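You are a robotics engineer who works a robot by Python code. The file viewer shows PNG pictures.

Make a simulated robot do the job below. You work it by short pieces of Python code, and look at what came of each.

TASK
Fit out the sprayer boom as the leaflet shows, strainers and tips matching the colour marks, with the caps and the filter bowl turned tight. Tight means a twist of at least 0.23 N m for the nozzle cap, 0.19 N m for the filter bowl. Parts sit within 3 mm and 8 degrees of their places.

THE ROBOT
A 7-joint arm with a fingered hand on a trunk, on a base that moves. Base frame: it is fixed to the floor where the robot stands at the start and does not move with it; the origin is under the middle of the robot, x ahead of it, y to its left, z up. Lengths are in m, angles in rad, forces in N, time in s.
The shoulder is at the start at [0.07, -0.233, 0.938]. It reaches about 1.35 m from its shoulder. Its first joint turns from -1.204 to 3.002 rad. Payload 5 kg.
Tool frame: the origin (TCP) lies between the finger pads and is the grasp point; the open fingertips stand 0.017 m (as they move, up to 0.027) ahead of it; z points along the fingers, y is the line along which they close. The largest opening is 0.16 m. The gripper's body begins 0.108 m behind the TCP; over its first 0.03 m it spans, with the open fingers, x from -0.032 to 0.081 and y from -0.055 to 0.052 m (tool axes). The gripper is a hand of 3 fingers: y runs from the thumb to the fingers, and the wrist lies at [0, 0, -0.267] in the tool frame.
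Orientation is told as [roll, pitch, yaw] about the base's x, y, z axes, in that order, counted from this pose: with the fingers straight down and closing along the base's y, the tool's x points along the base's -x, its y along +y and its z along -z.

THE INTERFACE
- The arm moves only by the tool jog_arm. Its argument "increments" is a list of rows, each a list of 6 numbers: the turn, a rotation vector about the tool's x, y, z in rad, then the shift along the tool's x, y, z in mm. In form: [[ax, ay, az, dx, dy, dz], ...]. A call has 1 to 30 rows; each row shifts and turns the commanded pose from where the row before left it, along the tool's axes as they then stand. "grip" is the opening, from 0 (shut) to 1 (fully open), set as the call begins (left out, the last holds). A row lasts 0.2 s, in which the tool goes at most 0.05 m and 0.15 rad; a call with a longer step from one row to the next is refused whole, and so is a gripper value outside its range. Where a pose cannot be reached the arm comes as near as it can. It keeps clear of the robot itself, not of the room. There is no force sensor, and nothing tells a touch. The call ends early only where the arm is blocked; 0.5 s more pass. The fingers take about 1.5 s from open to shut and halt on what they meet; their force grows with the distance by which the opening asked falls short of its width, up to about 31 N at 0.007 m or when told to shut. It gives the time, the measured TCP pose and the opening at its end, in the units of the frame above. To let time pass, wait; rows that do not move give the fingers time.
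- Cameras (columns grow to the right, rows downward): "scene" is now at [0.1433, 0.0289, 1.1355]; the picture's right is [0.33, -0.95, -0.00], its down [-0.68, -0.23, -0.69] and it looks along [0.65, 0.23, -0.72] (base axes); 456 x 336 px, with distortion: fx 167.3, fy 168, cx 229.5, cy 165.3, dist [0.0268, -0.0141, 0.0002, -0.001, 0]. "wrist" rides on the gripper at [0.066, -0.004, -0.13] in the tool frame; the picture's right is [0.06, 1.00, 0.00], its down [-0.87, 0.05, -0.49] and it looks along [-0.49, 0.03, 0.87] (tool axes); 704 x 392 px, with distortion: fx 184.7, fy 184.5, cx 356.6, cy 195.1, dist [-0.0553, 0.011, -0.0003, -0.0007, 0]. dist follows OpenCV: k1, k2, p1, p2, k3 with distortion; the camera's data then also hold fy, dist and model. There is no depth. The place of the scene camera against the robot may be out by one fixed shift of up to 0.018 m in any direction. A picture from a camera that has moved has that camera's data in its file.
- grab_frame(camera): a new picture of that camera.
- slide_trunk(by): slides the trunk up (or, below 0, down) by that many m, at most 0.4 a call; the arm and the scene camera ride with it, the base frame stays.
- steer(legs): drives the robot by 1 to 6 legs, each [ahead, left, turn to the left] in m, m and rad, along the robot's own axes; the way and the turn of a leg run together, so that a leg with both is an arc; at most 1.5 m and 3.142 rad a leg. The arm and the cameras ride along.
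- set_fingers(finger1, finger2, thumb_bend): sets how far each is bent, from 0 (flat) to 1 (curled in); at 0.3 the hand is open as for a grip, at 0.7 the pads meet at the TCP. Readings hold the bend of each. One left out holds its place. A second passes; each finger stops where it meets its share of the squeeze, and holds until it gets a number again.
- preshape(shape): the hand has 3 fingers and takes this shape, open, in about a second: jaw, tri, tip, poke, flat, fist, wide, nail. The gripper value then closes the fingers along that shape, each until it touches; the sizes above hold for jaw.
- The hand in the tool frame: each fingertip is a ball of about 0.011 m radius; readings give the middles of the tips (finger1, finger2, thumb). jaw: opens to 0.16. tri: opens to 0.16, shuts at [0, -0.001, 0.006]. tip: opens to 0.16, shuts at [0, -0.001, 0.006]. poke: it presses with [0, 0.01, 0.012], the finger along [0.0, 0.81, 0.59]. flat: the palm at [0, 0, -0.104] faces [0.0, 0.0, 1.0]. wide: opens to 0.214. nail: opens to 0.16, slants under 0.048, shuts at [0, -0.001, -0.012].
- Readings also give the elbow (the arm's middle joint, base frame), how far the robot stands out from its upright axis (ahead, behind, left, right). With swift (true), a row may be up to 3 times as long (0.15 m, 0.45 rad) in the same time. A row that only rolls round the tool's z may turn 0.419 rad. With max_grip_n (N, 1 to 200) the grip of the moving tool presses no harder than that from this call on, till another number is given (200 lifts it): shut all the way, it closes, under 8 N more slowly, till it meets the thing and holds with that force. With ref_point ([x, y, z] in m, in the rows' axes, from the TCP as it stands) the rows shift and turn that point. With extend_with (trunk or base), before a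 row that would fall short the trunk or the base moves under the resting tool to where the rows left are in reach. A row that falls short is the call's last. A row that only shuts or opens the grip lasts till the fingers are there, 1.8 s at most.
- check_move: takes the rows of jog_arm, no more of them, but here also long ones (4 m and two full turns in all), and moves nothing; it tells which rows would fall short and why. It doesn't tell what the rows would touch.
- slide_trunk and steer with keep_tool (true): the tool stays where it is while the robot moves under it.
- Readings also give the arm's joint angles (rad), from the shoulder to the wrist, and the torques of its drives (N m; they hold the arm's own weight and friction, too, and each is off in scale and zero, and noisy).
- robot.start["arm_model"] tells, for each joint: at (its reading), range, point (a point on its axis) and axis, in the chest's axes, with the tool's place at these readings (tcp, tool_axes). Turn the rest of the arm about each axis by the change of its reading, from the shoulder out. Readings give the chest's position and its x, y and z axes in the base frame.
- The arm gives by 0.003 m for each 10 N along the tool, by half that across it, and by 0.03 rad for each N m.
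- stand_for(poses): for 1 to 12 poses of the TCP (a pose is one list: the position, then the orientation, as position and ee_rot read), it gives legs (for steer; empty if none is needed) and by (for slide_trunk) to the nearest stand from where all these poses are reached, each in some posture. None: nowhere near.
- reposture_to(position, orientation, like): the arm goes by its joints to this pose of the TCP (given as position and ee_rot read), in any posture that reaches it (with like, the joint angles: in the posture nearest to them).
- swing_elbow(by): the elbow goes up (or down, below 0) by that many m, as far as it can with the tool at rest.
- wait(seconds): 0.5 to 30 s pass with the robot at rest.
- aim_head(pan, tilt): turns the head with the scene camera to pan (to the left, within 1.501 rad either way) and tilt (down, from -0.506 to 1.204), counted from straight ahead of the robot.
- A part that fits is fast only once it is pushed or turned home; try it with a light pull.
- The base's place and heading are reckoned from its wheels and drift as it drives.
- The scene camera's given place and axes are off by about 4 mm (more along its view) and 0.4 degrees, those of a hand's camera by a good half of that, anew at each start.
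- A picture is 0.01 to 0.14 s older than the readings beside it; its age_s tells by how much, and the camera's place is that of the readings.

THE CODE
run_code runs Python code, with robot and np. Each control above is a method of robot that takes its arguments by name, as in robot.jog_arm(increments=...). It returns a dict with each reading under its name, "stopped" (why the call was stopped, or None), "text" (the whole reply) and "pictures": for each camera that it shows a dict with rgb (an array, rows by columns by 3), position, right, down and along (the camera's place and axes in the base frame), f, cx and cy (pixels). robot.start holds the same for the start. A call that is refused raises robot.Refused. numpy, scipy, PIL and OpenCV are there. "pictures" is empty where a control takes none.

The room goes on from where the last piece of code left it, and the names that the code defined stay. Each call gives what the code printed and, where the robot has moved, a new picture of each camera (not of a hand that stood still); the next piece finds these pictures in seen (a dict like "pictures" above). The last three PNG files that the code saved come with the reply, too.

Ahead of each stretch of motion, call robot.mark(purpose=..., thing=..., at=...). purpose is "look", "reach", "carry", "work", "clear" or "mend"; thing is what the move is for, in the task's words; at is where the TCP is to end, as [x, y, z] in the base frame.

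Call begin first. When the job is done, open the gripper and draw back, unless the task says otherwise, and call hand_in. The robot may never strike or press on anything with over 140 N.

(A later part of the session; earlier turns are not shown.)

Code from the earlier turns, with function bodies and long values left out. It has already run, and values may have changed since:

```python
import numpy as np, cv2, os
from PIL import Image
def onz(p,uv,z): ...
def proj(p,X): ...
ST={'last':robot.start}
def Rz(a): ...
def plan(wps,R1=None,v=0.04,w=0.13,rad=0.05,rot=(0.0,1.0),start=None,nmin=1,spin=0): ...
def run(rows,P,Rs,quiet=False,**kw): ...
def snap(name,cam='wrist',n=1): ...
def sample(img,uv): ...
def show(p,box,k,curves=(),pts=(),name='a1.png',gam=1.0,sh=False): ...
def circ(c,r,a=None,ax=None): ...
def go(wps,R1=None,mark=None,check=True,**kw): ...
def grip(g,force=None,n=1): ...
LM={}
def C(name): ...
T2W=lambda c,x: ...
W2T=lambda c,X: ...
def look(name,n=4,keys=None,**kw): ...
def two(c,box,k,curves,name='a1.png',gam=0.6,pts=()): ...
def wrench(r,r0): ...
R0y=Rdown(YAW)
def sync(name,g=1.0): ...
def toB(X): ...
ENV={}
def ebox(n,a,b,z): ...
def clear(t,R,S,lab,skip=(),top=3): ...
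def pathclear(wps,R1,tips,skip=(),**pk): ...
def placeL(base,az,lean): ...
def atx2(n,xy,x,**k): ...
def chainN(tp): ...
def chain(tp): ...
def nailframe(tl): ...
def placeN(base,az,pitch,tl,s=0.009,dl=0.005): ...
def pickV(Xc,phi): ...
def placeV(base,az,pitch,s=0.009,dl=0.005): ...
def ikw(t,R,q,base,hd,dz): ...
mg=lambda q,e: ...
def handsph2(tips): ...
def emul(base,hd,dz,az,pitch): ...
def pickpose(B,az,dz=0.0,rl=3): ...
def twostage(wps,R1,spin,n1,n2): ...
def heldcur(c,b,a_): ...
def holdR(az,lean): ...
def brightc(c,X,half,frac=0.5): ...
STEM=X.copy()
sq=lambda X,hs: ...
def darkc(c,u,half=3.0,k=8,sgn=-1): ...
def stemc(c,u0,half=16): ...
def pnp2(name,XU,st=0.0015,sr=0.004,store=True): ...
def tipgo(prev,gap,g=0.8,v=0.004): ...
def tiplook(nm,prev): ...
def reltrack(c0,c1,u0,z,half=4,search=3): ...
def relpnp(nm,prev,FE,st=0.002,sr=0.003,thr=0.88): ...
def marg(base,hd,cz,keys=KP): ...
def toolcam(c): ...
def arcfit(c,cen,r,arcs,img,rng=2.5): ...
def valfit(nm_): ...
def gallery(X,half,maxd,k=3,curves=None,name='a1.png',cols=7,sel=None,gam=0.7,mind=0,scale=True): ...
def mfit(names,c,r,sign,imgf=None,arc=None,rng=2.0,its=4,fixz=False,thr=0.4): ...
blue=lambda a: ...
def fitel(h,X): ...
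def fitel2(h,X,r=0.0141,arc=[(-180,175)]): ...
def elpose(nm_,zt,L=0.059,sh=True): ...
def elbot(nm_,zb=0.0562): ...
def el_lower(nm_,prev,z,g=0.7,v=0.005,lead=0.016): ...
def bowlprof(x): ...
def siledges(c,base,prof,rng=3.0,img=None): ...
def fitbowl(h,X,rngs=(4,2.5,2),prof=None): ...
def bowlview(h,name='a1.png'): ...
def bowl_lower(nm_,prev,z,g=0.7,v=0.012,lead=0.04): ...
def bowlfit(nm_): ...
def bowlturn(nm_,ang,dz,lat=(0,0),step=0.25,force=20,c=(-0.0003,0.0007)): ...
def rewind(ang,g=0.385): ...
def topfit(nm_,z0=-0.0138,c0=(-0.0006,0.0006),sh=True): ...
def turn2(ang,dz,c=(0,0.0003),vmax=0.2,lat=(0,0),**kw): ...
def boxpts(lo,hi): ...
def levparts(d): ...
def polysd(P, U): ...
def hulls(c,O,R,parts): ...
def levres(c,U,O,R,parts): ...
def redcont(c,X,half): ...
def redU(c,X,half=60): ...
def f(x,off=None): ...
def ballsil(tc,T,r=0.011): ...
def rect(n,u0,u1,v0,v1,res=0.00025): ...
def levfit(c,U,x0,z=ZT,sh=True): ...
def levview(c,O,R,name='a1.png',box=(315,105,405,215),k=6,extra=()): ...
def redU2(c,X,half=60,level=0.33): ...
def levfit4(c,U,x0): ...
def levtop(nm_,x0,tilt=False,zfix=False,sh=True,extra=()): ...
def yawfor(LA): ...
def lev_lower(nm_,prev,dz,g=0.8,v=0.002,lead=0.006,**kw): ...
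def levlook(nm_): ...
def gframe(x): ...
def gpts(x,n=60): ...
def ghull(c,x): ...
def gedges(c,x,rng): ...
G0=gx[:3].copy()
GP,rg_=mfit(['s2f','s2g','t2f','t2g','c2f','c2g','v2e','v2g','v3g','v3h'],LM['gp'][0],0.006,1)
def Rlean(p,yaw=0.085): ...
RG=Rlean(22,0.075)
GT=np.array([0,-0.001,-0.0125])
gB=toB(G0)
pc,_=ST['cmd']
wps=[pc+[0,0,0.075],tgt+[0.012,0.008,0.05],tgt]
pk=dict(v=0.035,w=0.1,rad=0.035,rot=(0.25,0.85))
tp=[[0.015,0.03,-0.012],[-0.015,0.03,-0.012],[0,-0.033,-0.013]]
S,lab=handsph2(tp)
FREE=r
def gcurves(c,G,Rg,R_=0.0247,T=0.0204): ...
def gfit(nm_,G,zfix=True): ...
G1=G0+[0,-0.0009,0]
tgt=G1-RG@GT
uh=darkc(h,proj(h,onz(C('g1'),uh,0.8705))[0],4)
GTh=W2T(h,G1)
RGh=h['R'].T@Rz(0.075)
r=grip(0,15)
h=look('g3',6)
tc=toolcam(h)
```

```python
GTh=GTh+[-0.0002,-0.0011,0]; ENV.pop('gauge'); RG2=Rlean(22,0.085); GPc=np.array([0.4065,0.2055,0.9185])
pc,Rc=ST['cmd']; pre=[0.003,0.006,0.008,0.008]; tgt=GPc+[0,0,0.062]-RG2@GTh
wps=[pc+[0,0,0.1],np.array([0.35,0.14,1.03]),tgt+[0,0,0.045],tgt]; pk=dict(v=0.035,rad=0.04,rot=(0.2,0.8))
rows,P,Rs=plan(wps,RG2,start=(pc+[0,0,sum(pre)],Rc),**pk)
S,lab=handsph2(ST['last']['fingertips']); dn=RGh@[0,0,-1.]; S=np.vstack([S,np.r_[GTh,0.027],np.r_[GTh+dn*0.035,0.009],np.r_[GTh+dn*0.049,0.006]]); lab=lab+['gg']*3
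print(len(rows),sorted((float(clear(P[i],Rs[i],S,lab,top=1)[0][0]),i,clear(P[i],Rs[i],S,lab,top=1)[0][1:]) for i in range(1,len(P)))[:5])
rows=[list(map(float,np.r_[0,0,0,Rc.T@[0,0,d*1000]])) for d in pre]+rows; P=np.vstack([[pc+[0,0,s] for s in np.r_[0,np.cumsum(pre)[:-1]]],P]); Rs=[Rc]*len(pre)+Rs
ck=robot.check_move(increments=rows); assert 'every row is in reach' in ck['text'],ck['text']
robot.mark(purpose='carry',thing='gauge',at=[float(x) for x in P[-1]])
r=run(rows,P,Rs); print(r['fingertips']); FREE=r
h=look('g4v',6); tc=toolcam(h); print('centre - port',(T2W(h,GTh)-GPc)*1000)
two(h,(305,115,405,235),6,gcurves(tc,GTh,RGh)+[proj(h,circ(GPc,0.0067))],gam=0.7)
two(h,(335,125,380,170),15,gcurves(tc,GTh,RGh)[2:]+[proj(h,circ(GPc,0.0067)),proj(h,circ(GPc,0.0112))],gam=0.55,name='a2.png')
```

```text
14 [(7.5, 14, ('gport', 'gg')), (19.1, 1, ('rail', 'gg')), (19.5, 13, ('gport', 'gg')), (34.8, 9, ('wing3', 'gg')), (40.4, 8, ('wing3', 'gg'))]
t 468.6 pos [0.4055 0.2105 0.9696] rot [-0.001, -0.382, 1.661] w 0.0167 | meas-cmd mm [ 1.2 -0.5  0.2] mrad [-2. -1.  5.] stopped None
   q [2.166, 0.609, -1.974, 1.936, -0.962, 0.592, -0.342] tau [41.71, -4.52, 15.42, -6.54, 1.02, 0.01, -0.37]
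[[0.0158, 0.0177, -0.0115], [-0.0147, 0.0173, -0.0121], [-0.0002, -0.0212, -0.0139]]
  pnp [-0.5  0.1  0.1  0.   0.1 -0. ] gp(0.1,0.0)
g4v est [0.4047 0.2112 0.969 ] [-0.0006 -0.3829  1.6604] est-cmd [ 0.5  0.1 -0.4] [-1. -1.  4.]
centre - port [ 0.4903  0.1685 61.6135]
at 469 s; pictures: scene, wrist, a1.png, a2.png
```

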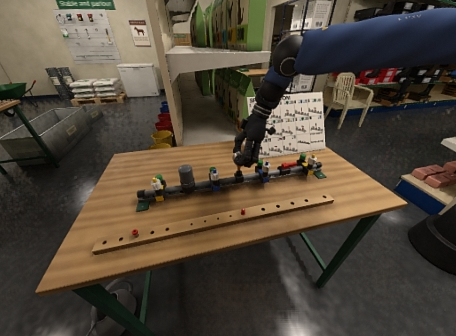

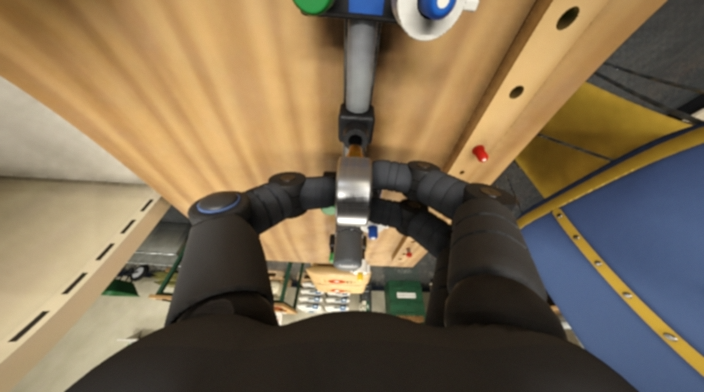

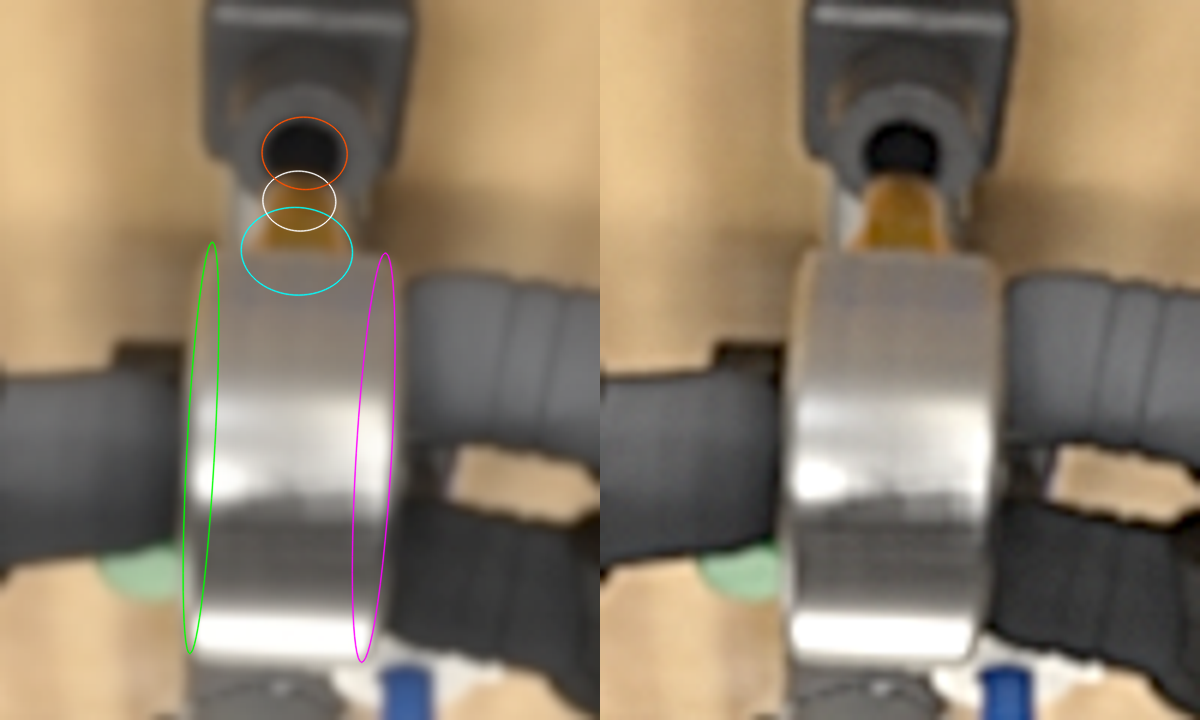

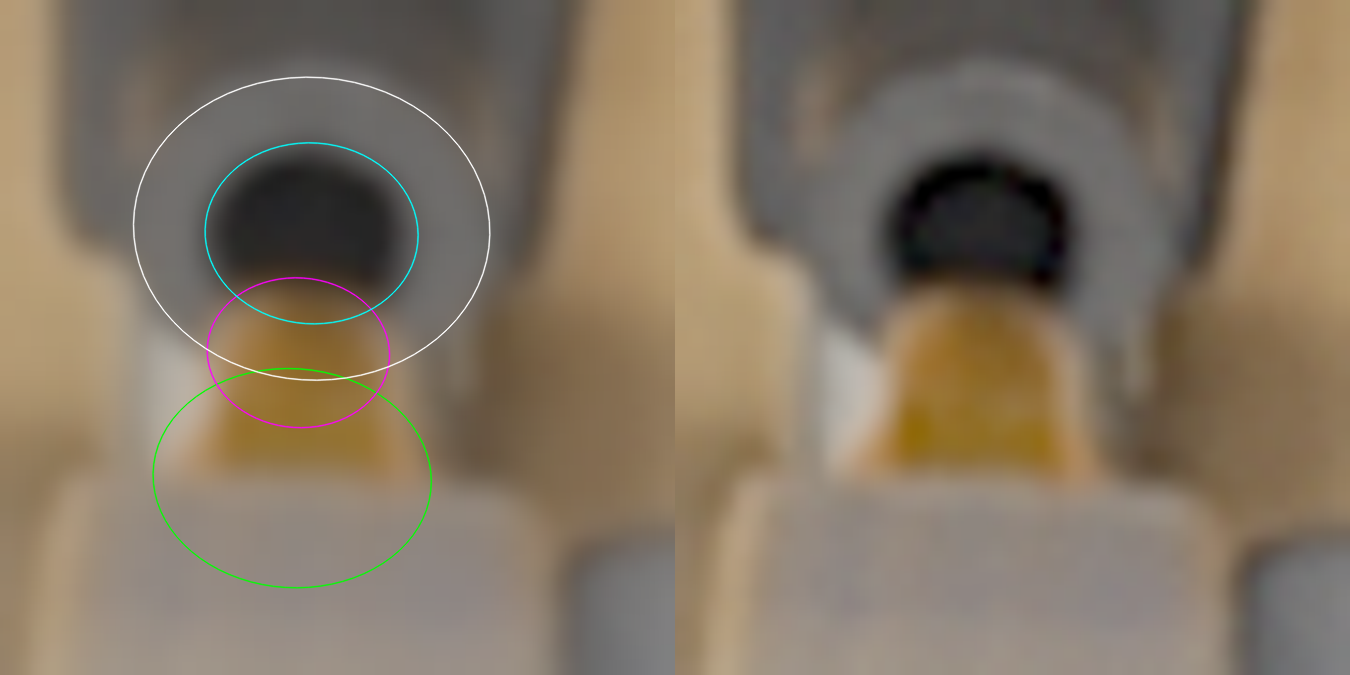

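```python
GE=GTh+RGh@[-0.0004,0.0003,-0.050]
def gview(nm_):
    h=look(nm_,6); tc=toolcam(h); print('stem end - port',np.round((T2W(h,GE)-GPc)*1000,2))
    two(h,(335,130,380,175),15,[proj(tc,GE+circ([0,0,0],0.0057)@RGh.T),proj(h,circ(GPc,0.0063)),proj(h,circ(GPc,0.0112))],gam=0.55,name='a2.png')
    two(h,(305,115,405,235),6,gcurves(tc,GTh,RGh)[:2],gam=0.7); return h
h=sync('g4v',0.8); tgt=GPc+[0,0,0.002]-RG2@GE
r=go([tgt],RG2,mark=('carry','gauge'),v=0.005); wrench(r,FREE); h=gview('g5')
```

```text
t 469.4 pos [0.405  0.21   0.9596] rot [-0.001, -0.384, 1.65] w 0.0168 | meas-cmd mm [ 0.2 -0.4  0.3] mrad [ 0. -1. -6.] stopped None
   q [2.166, 0.607, -1.993, 1.941, -0.941, 0.579, -0.33] tau [41.81, -4.38, 15.18, -6.48, 1.05, -0.03, -0.44]
   push N [ 0.2 -0.  -0.4] twist(cw) -0.07
g5 no landmarks
g5 est [0.4049 0.2107 0.9595] [-0.0006 -0.3837  1.6505] est-cmd [0.1 0.3 0.2] [-0. -1. -5.]
stem end - port [0.12 0.23 2.17]
at 469 s; pictures: scene, wrist, a2.png, a1.png
```

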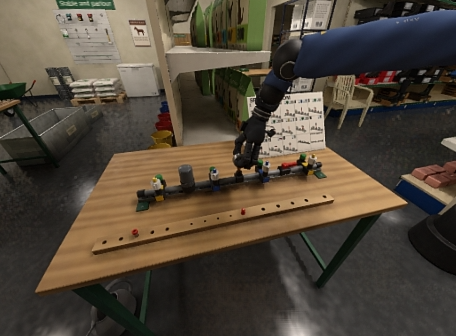

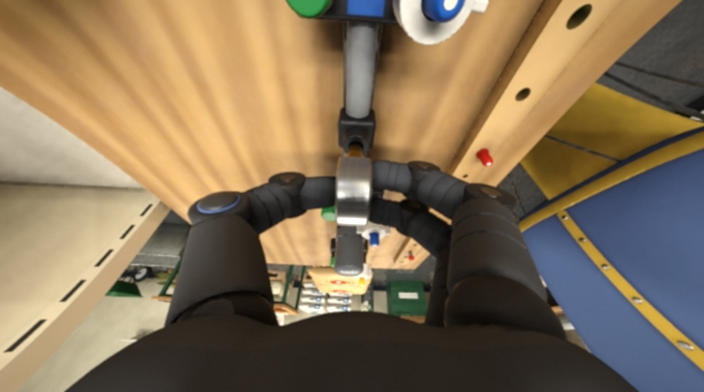

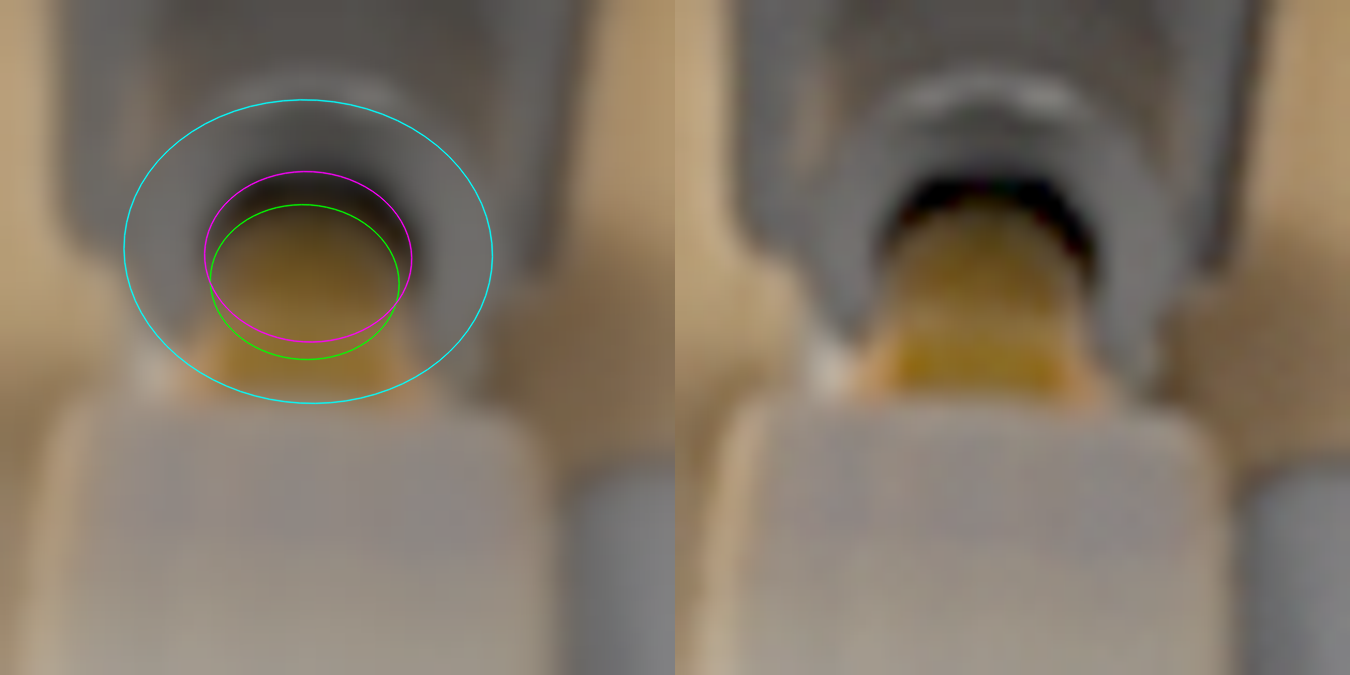

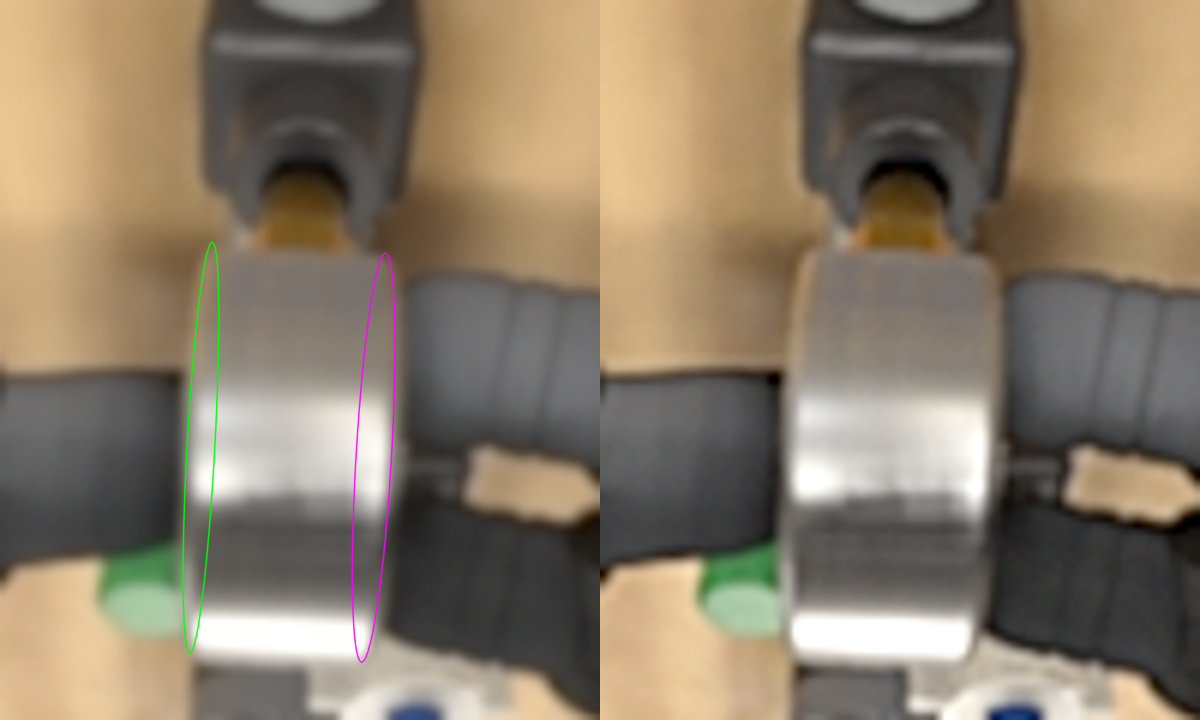

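```python
FREE=ST['last']; pc,_=ST['cmd']; p1=pc+[-0.0003,-0.0002,-0.001]
r=go([p1,p1+[0,0,-0.0065]],mark=('work','gauge'),v=0.002,rad=0.0005); wrench(r,FREE); print(r['fingertips']); h=gview('g6')
```

```text
t 470.8 pos [0.4055 0.2117 0.9519] rot [-0.003, -0.385, 1.649] w 0.0171 | meas-cmd mm [1.  1.5 0.1] mrad [ 1. -3. -8.] stopped None
   q [2.155, 0.611, -1.993, 1.948, -0.937, 0.565, -0.33] tau [41.89, -4.85, 15.55, -6.04, 1.0, 0.21, -0.38]
   push N [-1.1  0.1  0.6] twist(cw) 0.06
[[0.0158, 0.0177, -0.0115], [-0.0147, 0.0173, -0.0121], [-0.0002, -0.0212, -0.0139]]
g6 no landmarks
g6 est [0.4039 0.211  0.9518] [-0.0033 -0.3851  1.6503] est-cmd [-0.6  0.7 -0. ] [ 1. -3. -7.]
stem end - port [-0.78  0.59 -5.55]
at 471 s; pictures: scene, wrist, a2.png, a1.png
```

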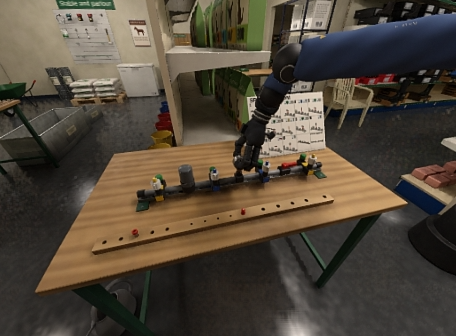

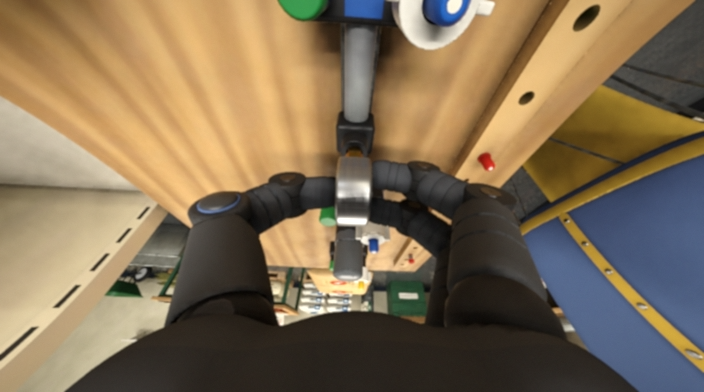

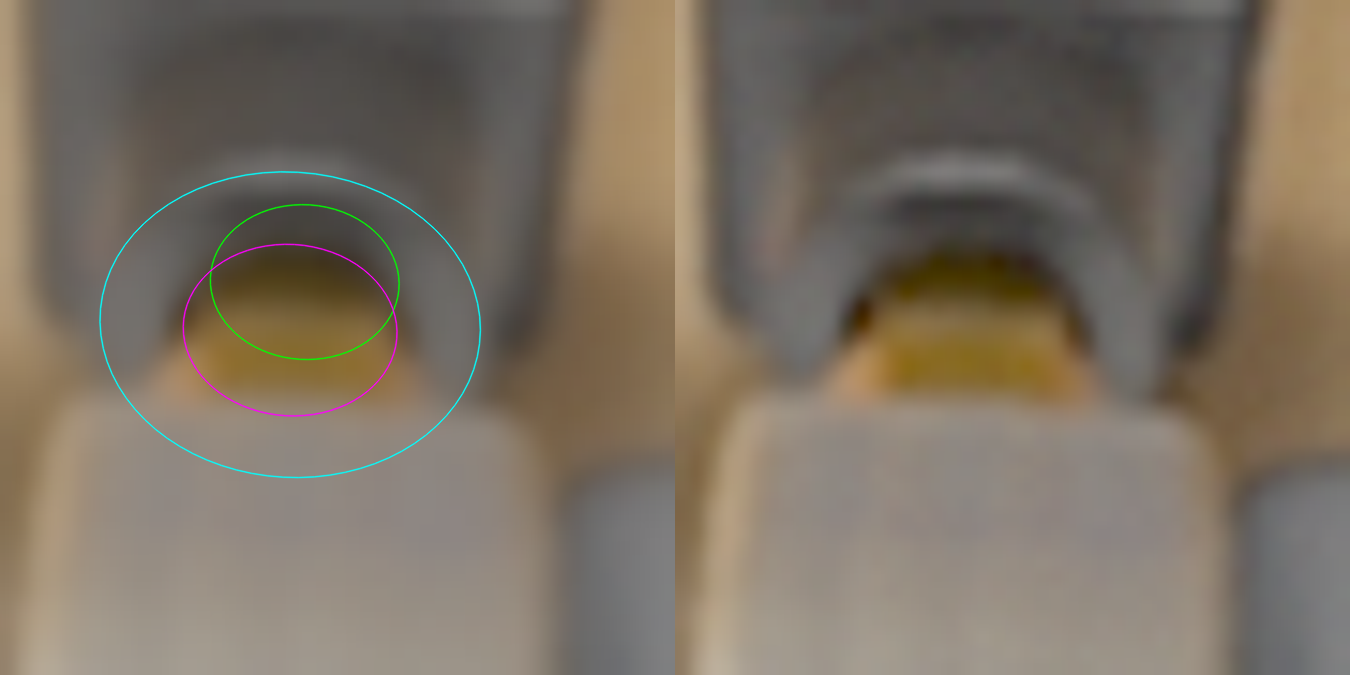

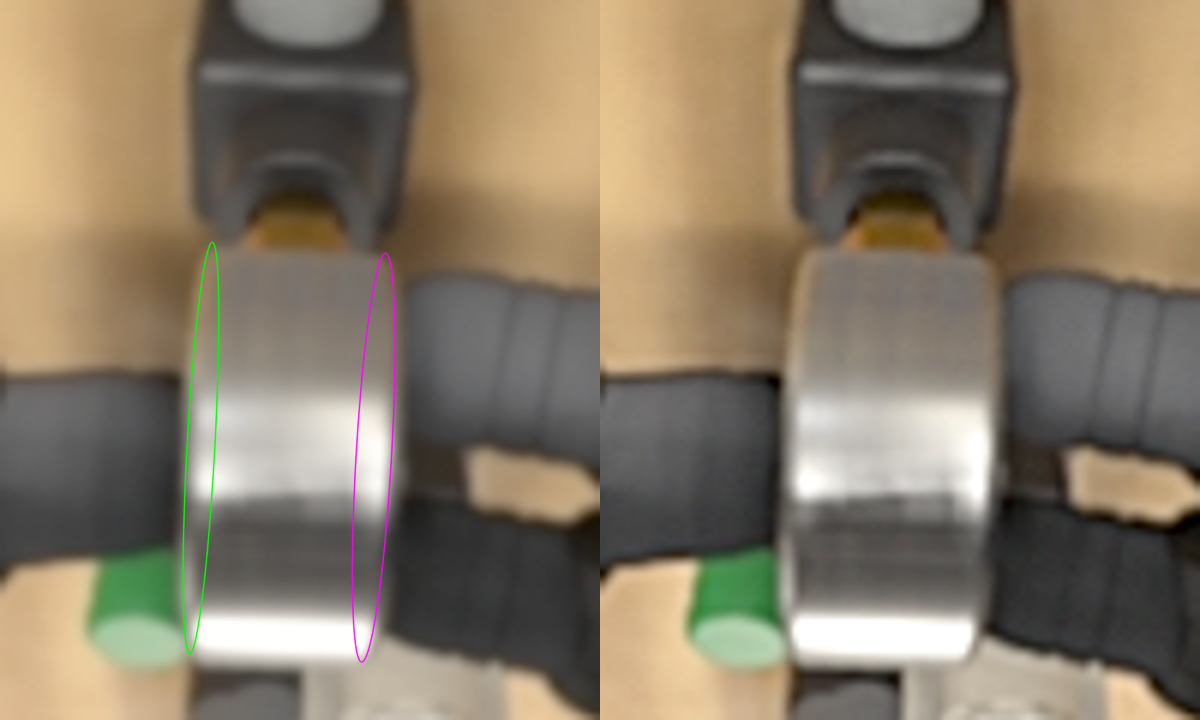

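```python
pc,_=ST['cmd']; p1=pc+[0.0006,-0.0004,-0.002]
r=go([p1,p1+[0,0,-0.0085]],mark=('work','gauge'),v=0.0025,rad=0.0005,grip=0,max_grip_n=20); wrench(r,FREE); print(r['fingertips']); h=gview('g7')
```

```text
t 472.1 pos [0.4057 0.2105 0.9435] rot [-0.005, -0.385, 1.651] w 0.0172 | meas-cmd mm [0.6 0.7 2.2] mrad [ 1. -5. -7.] stopped None
   q [2.145, 0.611, -1.995, 1.95, -0.932, 0.553, -0.333] tau [38.24, -6.05, 12.96, -5.04, 0.4, 0.18, -0.49]
   push N [-0.7 -0.  -4.6] twist(cw) -0.05
[[0.0146, 0.0171, -0.0134], [-0.0147, 0.0173, -0.0121], [-0.0002, -0.0212, -0.0139]]
g7 no landmarks
g7 est [0.4047 0.2107 0.9431] [-0.0032 -0.3853  1.6506] est-cmd [-0.4  0.8  1.8] [ 2. -3. -6.]
stem end - port [ -0.03   0.26 -14.22]
at 472 s; pictures: scene, wrist, a2.png, a1.png
```

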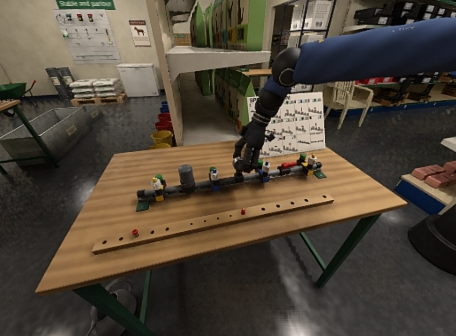

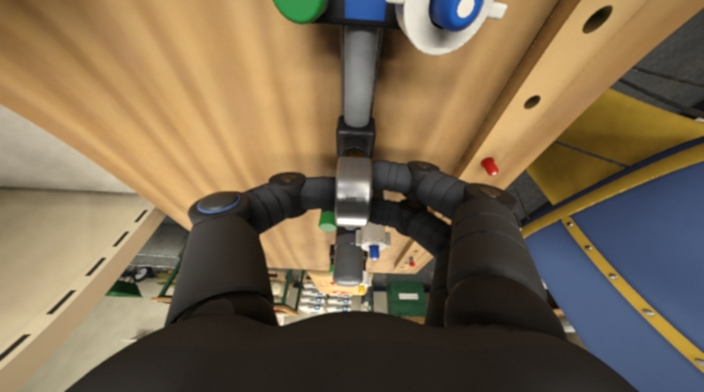

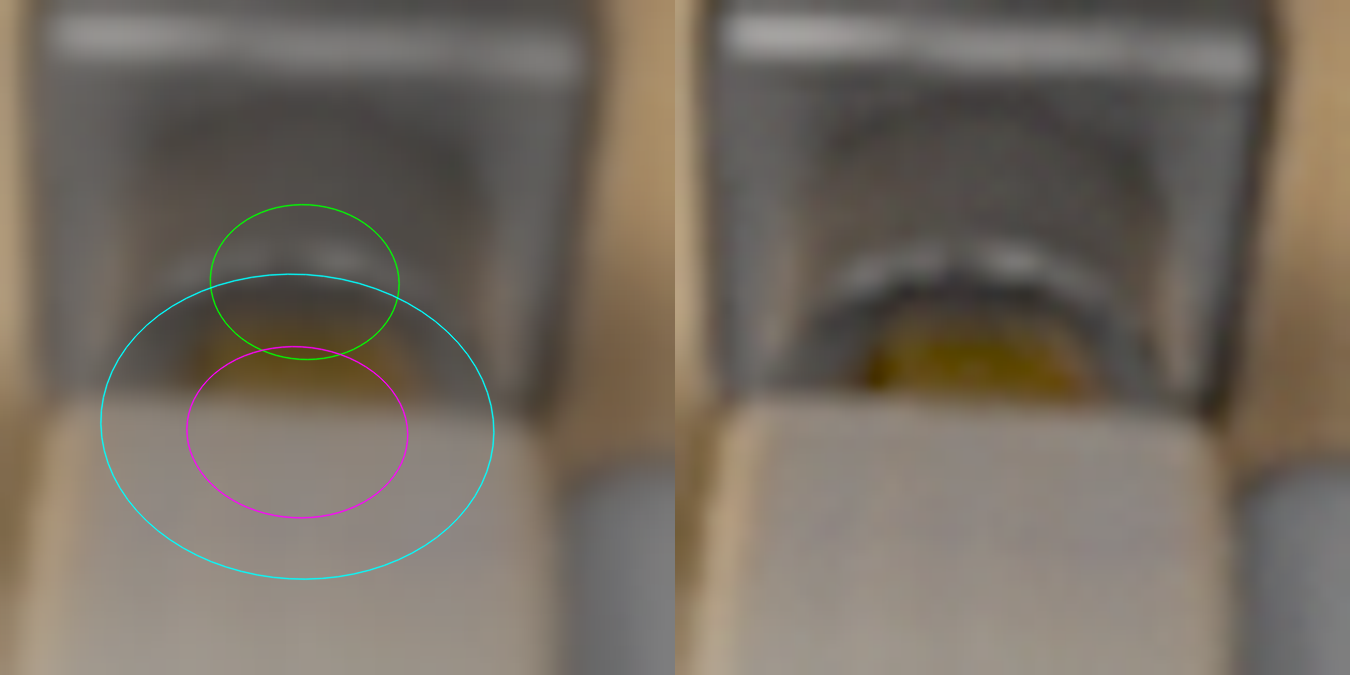

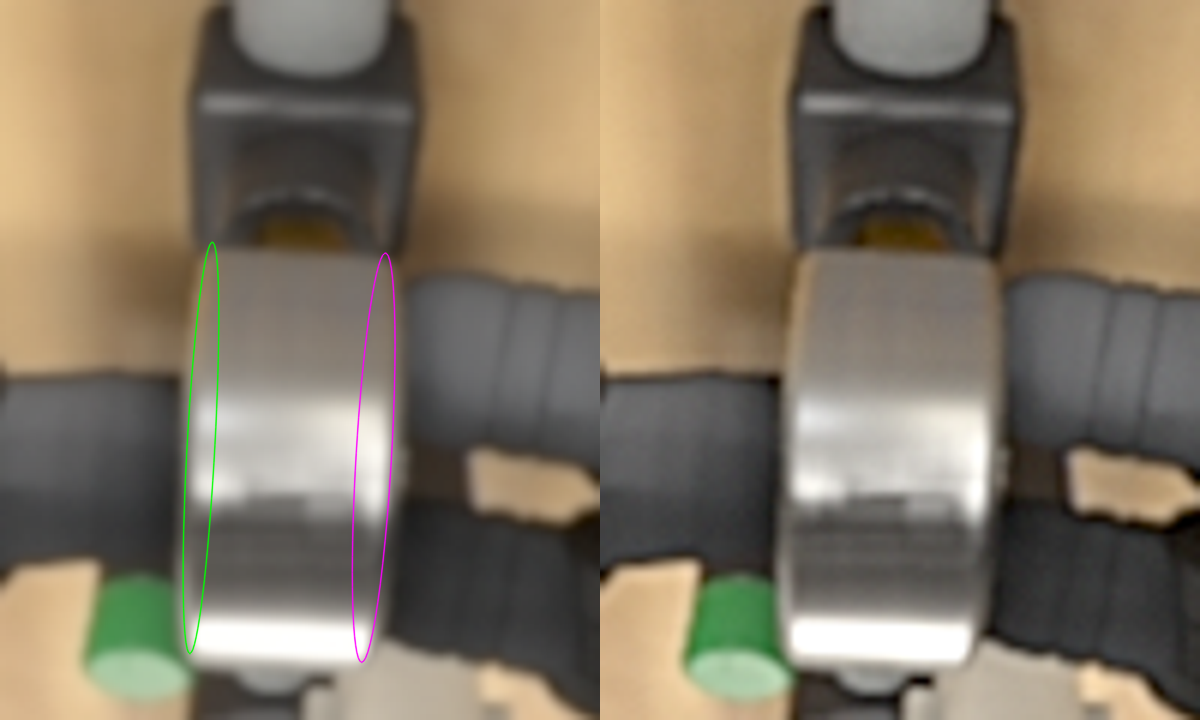

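```python
pc,_=ST['cmd']
r=go([pc+[0,0,-0.004]],mark=('work','gauge'),v=0.002); wrench(r,FREE); print(r['fingertips']); h=gview('g8')
pc,_=ST['cmd']; up_=(h['t']-pc)[2]+0.0032
r=go([pc+[0,0,up_]],mark=('work','gauge'),v=0.004); wrench(r,FREE); print(r['fingertips']); h=gview('g9')
```

```text
t 473.0 pos [0.4044 0.2108 0.941 ] rot [-0.005, -0.385, 1.652] w 0.0181 | meas-cmd mm [-0.7  1.   3.7] mrad [ 1. -5. -6.] stopped None
   q [2.142, 0.611, -1.997, 1.948, -0.932, 0.552, -0.335] tau [33.51, -6.0, 9.42, -4.46, -0.4, -0.8, -0.49]
   push N [  1.3   0.  -12.5] twist(cw) -0.05
[[0.0146, 0.0171, -0.0134], [-0.0154, 0.0168, -0.0134], [0.0006, -0.0217, -0.0152]]
g8 no landmarks
g8 est [0.4042 0.2111 0.942 ] [-0.0043 -0.3843  1.652 ] est-cmd [-0.9  1.2  4.7] [ 1. -4. -5.]
stem end - port [ -0.44   0.64 -15.33]
t 473.7 pos [0.4059 0.2088 0.944 ] rot [-0.002, -0.384, 1.652] w 0.017 | meas-cmd mm [ 0.8 -1.  -1.2] mrad [ 0. -2. -5.] stopped None
   q [2.145, 0.611, -1.993, 1.95, -0.937, 0.555, -0.333] tau [42.47, -3.26, 14.73, -7.14, 0.18, -0.15, -0.43]
   push N [ 0.3 -3.2  1.4] twist(cw) 0.01
[[0.0153, 0.0179, -0.0115], [-0.0142, 0.0179, -0.0126], [0.0005, -0.0208, -0.014]]
g9 no landmarks
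g9 est [0.4049 0.2099 0.944 ] [-0.0015 -0.3836  1.6522] est-cmd [-0.1  0.1 -1.2] [-0. -1. -4.]
stem end - port [  0.19  -0.54 -13.35]
at 474 s; pictures: scene, wrist, a2.png, a1.png
```

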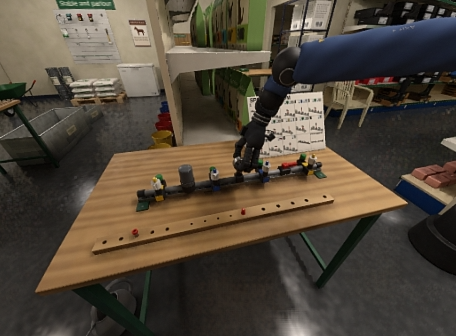

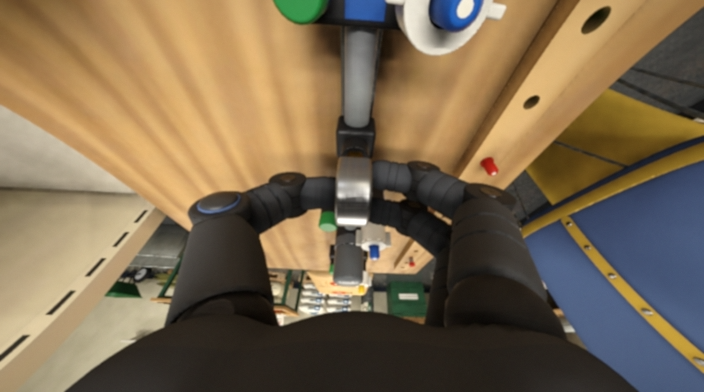

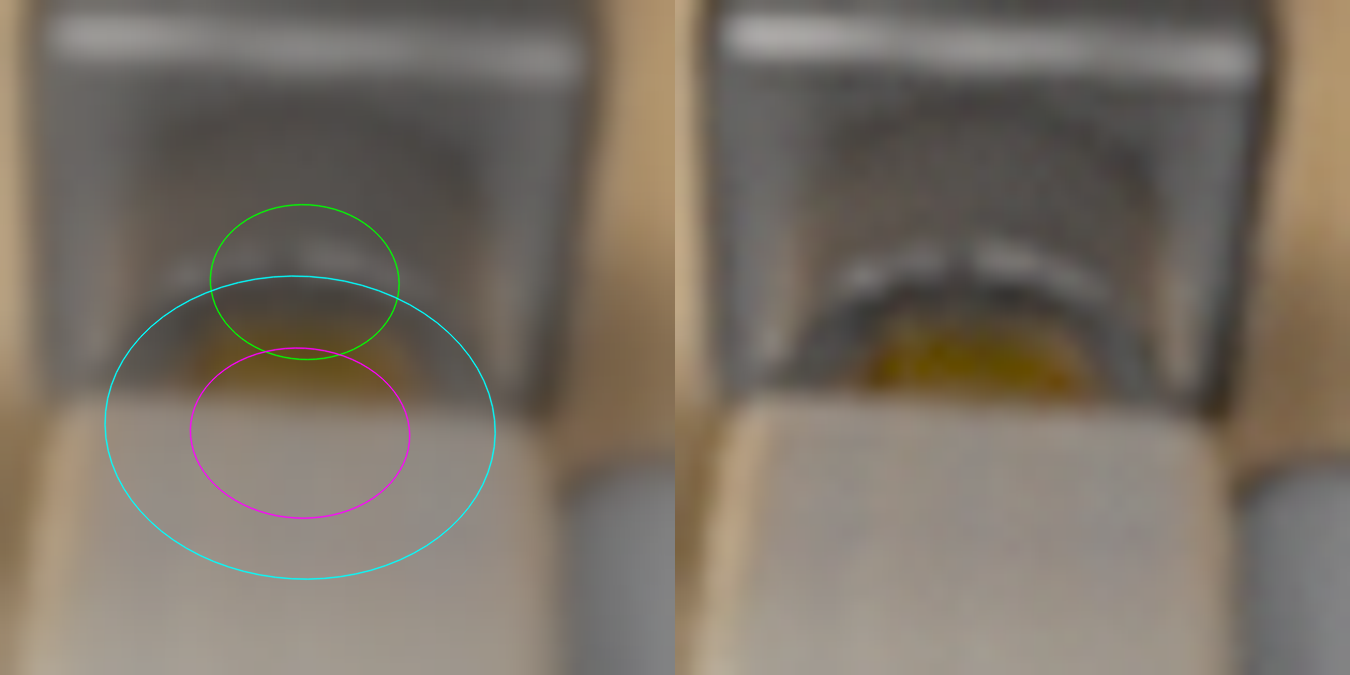

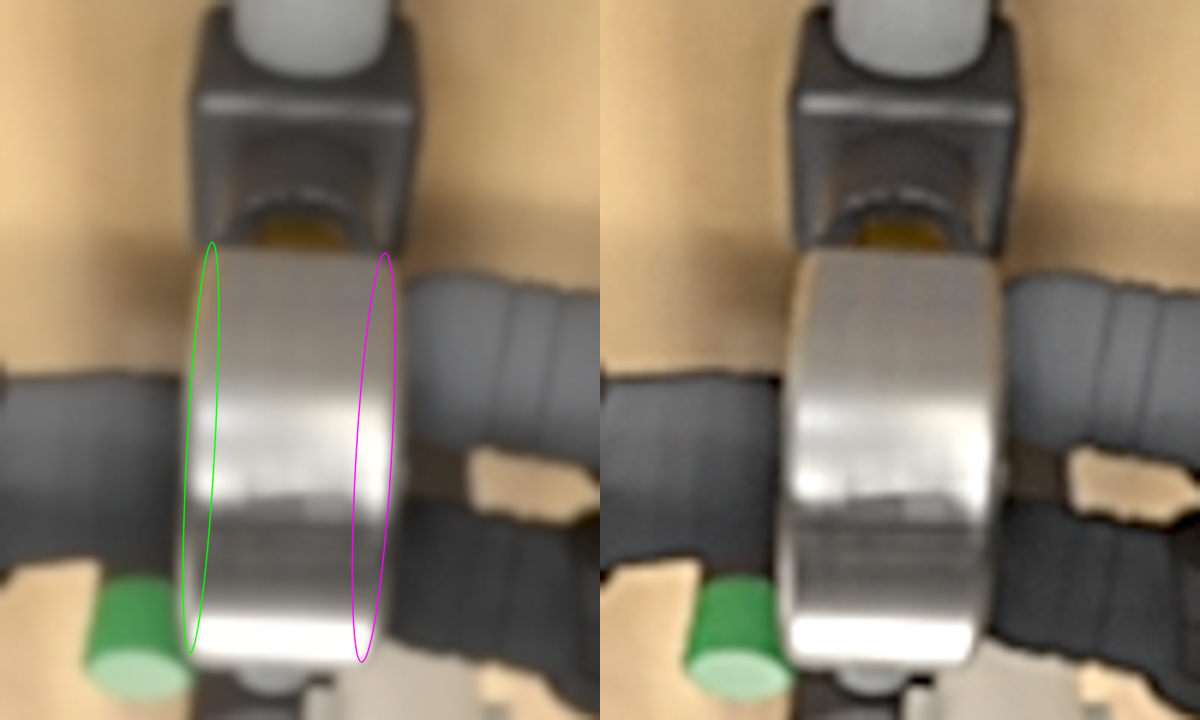

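```python
robot.mark(purpose='clear',thing='gauge',at=[0.34,0.2,1.11])
r=grip(0.26); h=look('g10',6)
Gf=GPc+[0,0,0.0362]
two(h,(305,115,405,235),6,gcurves(h,Gf,Rz(0.085))[:2]+[proj(h,circ(GPc,0.0112))],gam=0.7)
```

```text
t 475.1 pos [0.4051 0.2095 0.9441] rot [-0.002, -0.387, 1.649] w 0.0405 | meas-cmd mm [ 0.  -0.3 -1.1] mrad [ 3. -2. -8.] stopped None
   q [2.145, 0.613, -1.993, 1.95, -0.937, 0.557, -0.335] tau [41.22, -5.65, 15.13, -6.32, 1.01, 0.09, -0.43]
   tips [[0.0152, 0.0311, -0.0124], [-0.0149, 0.0313, -0.0123], [0.0006, -0.0332, -0.0127]] [0.64, 0.64, 0.5]
g10 no landmarks
g10 est [0.4047 0.2095 0.9439] [-0.0017 -0.3864  1.6487] est-cmd [-0.4 -0.3 -1.3] [ 3. -1. -8.]
at 475 s; pictures: scene, wrist, a1.png
```

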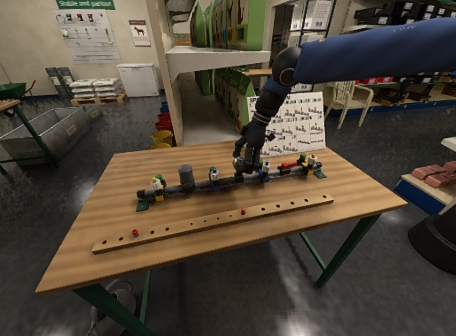

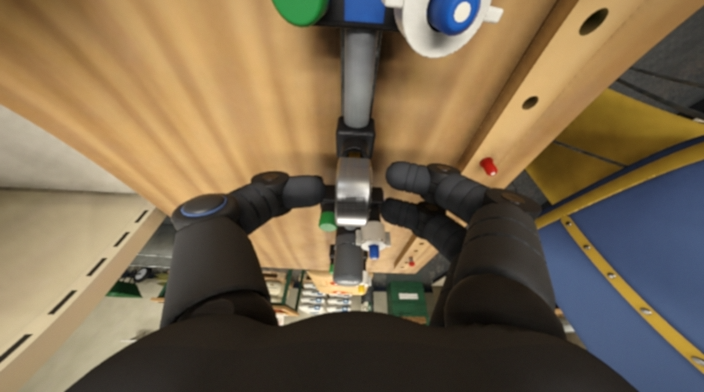

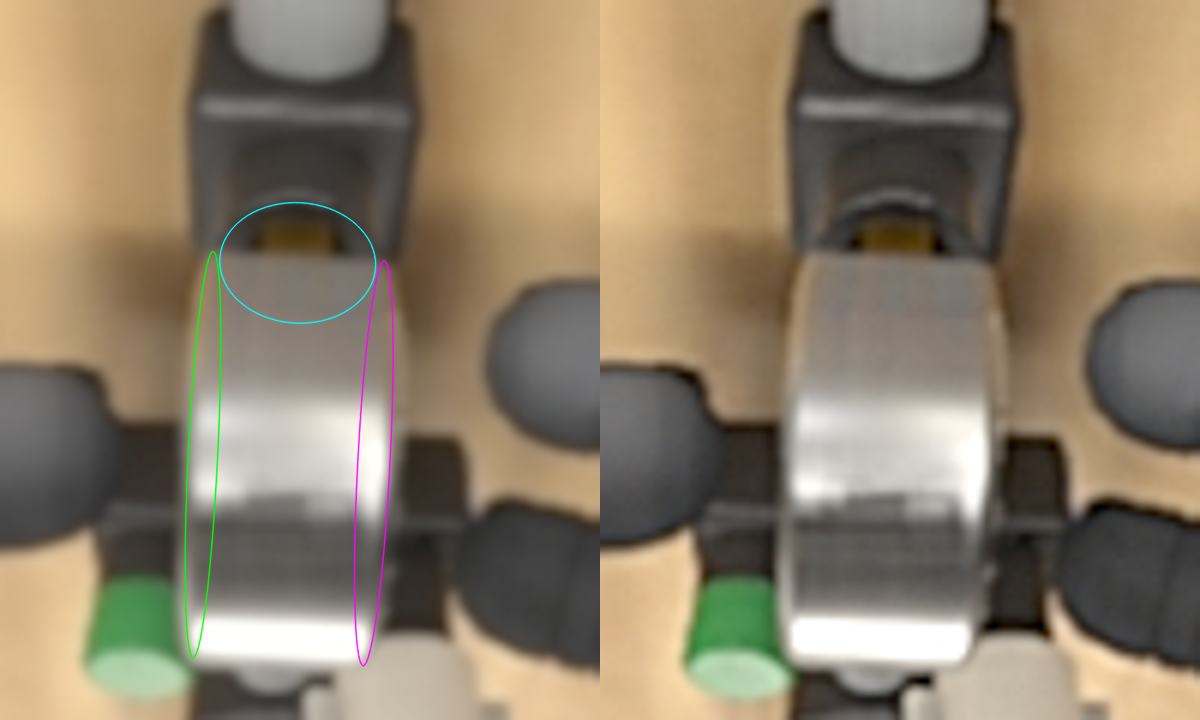

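```python
gB=toB(Gf); ebox('gauge',(gB[0]-0.0105,gB[0]+0.0105),(gB[1]-0.025,gB[1]+0.025),(0.92,0.98))
pc,_=ST['cmd']; wps=[pc+[0,0,0.1],np.array([0.35,0.2,1.12])]; pk=dict(v=0.03,w=0.145,rad=0.04,rot=(0.4,1.0))
for tp in (ST['last']['fingertips'],[[0.015,0.06,0.006],[-0.015,0.06,0.006],[0,-0.061,0.005]],[[0.015,0.09,0.006],[-0.015,0.09,0.006],[0,-0.091,0.005]]): assert pathclear(wps,R0y,tp,**pk)>6
r=go(wps,R0y,mark=('clear','gauge'),grip=1.0,max_grip_n=200,**pk)
h=look('z1',8); p=snap('zs','scene',10)
show(h,(130,90,580,260),3.1,name='a1.png',gam=0.75,sh=True); show(p,(90,130,350,260),5.3,name='a2.png',gam=0.8,sh=True)
```

```text
path rows 21 min clearance [(11.1, 0, 'gauge', 'thball'), (11.1, 0, 'gauge', 'thball')]
path rows 21 min clearance [(37.3, 0, 'gauge', 'thmid'), (37.3, 0, 'gauge', 'thmid')]
path rows 21 min clearance [(45.1, 0, 'gauge', 'thprox'), (46.1, 0, 'gauge', 'thprox')]
t 479.7 pos [0.3512 0.2004 1.1196] rot [0.0, 0.002, 0.081] w 0.1591 | meas-cmd mm [ 1.2  0.4 -0.4] mrad [-0.  2. -4.] stopped None
   q [2.515, 0.4, -2.032, 1.913, -1.244, 0.787, 1.204] tau [33.89, -1.79, 10.49, -10.87, -0.2, -0.24, -0.46]
  pnp [ 1.2  0.2  0.1 -0.7 -1.  -0.3] screwL(0.0,-0.1) sR(-0.2,-0.0) lab4(-0.1,-0.1) screwR(0.2,-0.2) val2(0.1,0.3) val3(0.1,0.1)
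z1 est [0.3515 0.2007 1.1194] [-0.0005  0.0009  0.081 ] est-cmd [ 1.5  0.7 -0.6] [-1.  1. -4.]
at 480 s; pictures: scene, wrist, a1.png, a2.png
```

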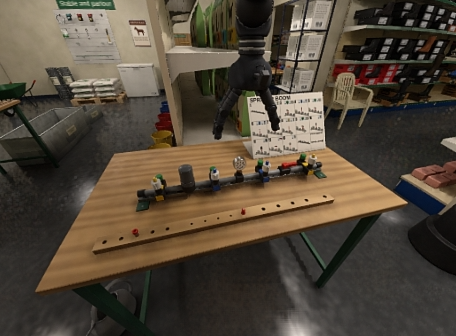

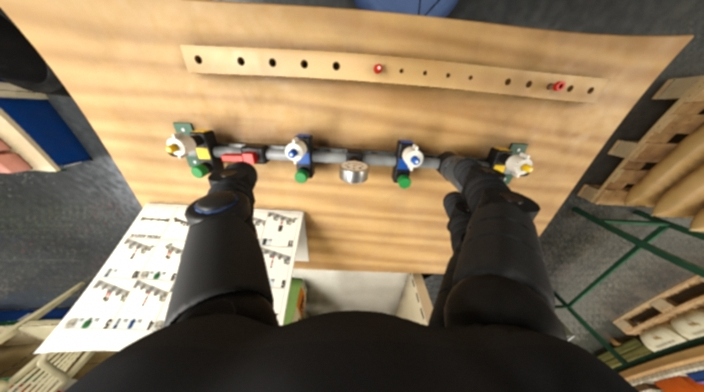

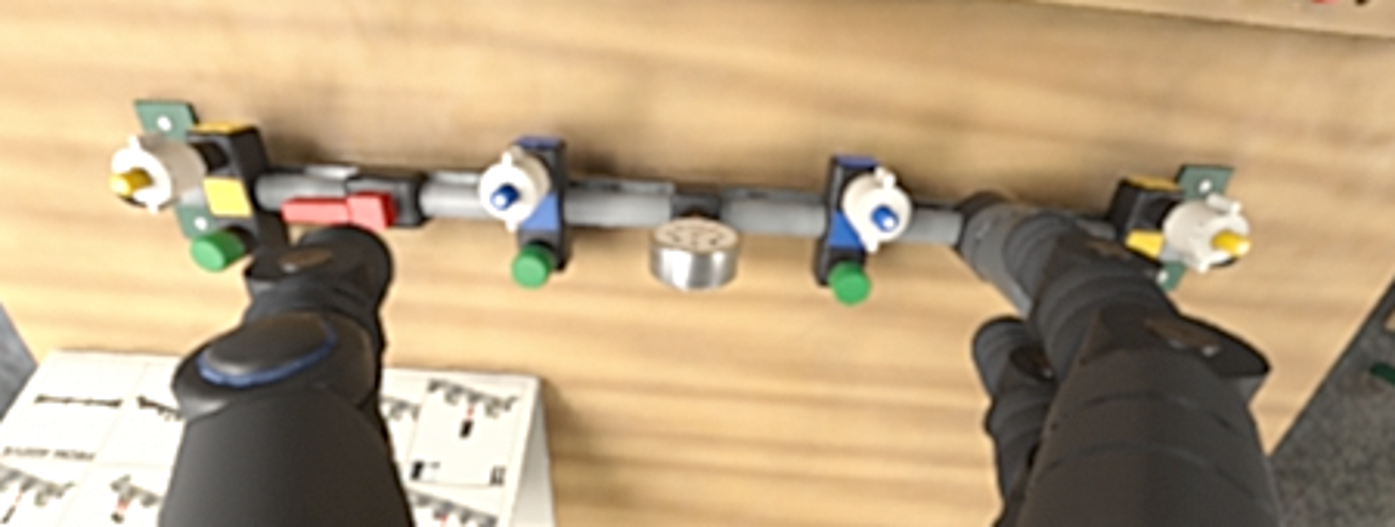

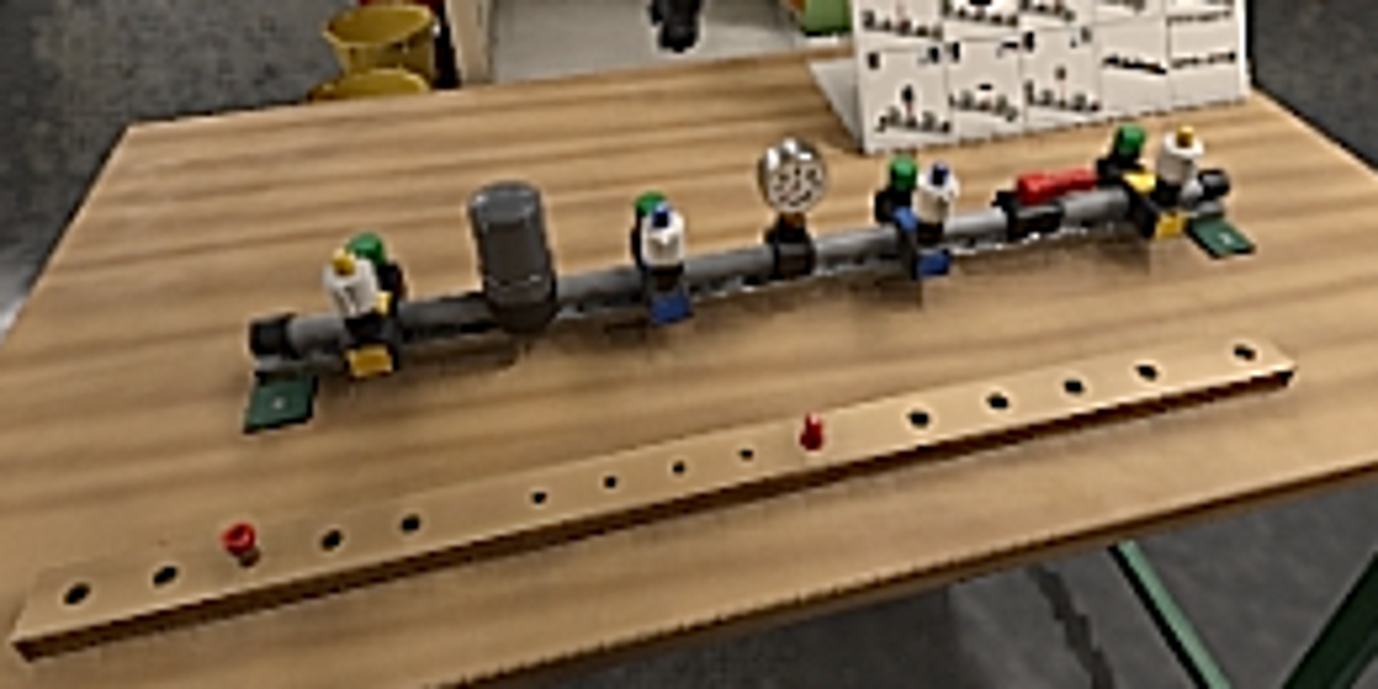

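```python
cv=gcurves(h,Gf,Rz(0.085))[:2]+[np.vstack([P,P[:1]]) for P in hulls(h,np.r_[STEM[:2],0.903],Rz(0.085-np.pi/2),levparts([0.02,0.02,0.016,0.012,0.051,0.001,0.016]))]
for k in '1234':
    cv+= [proj(h,circ(LM['n%sb'%k][0]+[0,0,0.016],0.0105)),proj(h,circ(np.r_[LM['n%sf'%k][0][:2],0.954],0.0148)),proj(h,circ(np.r_[LM['n%sf'%k][0][:2],0.968],0.004))]
a=show(h,(160,120,380,195),6.3,cv,name=None,gam=0.75); b=show(h,(330,120,550,195),6.3,cv,name=None,gam=0.75); Image.fromarray(np.vstack([a,b])).save('a1.png')
```

```text
at 480 s; pictures: a1.png
```

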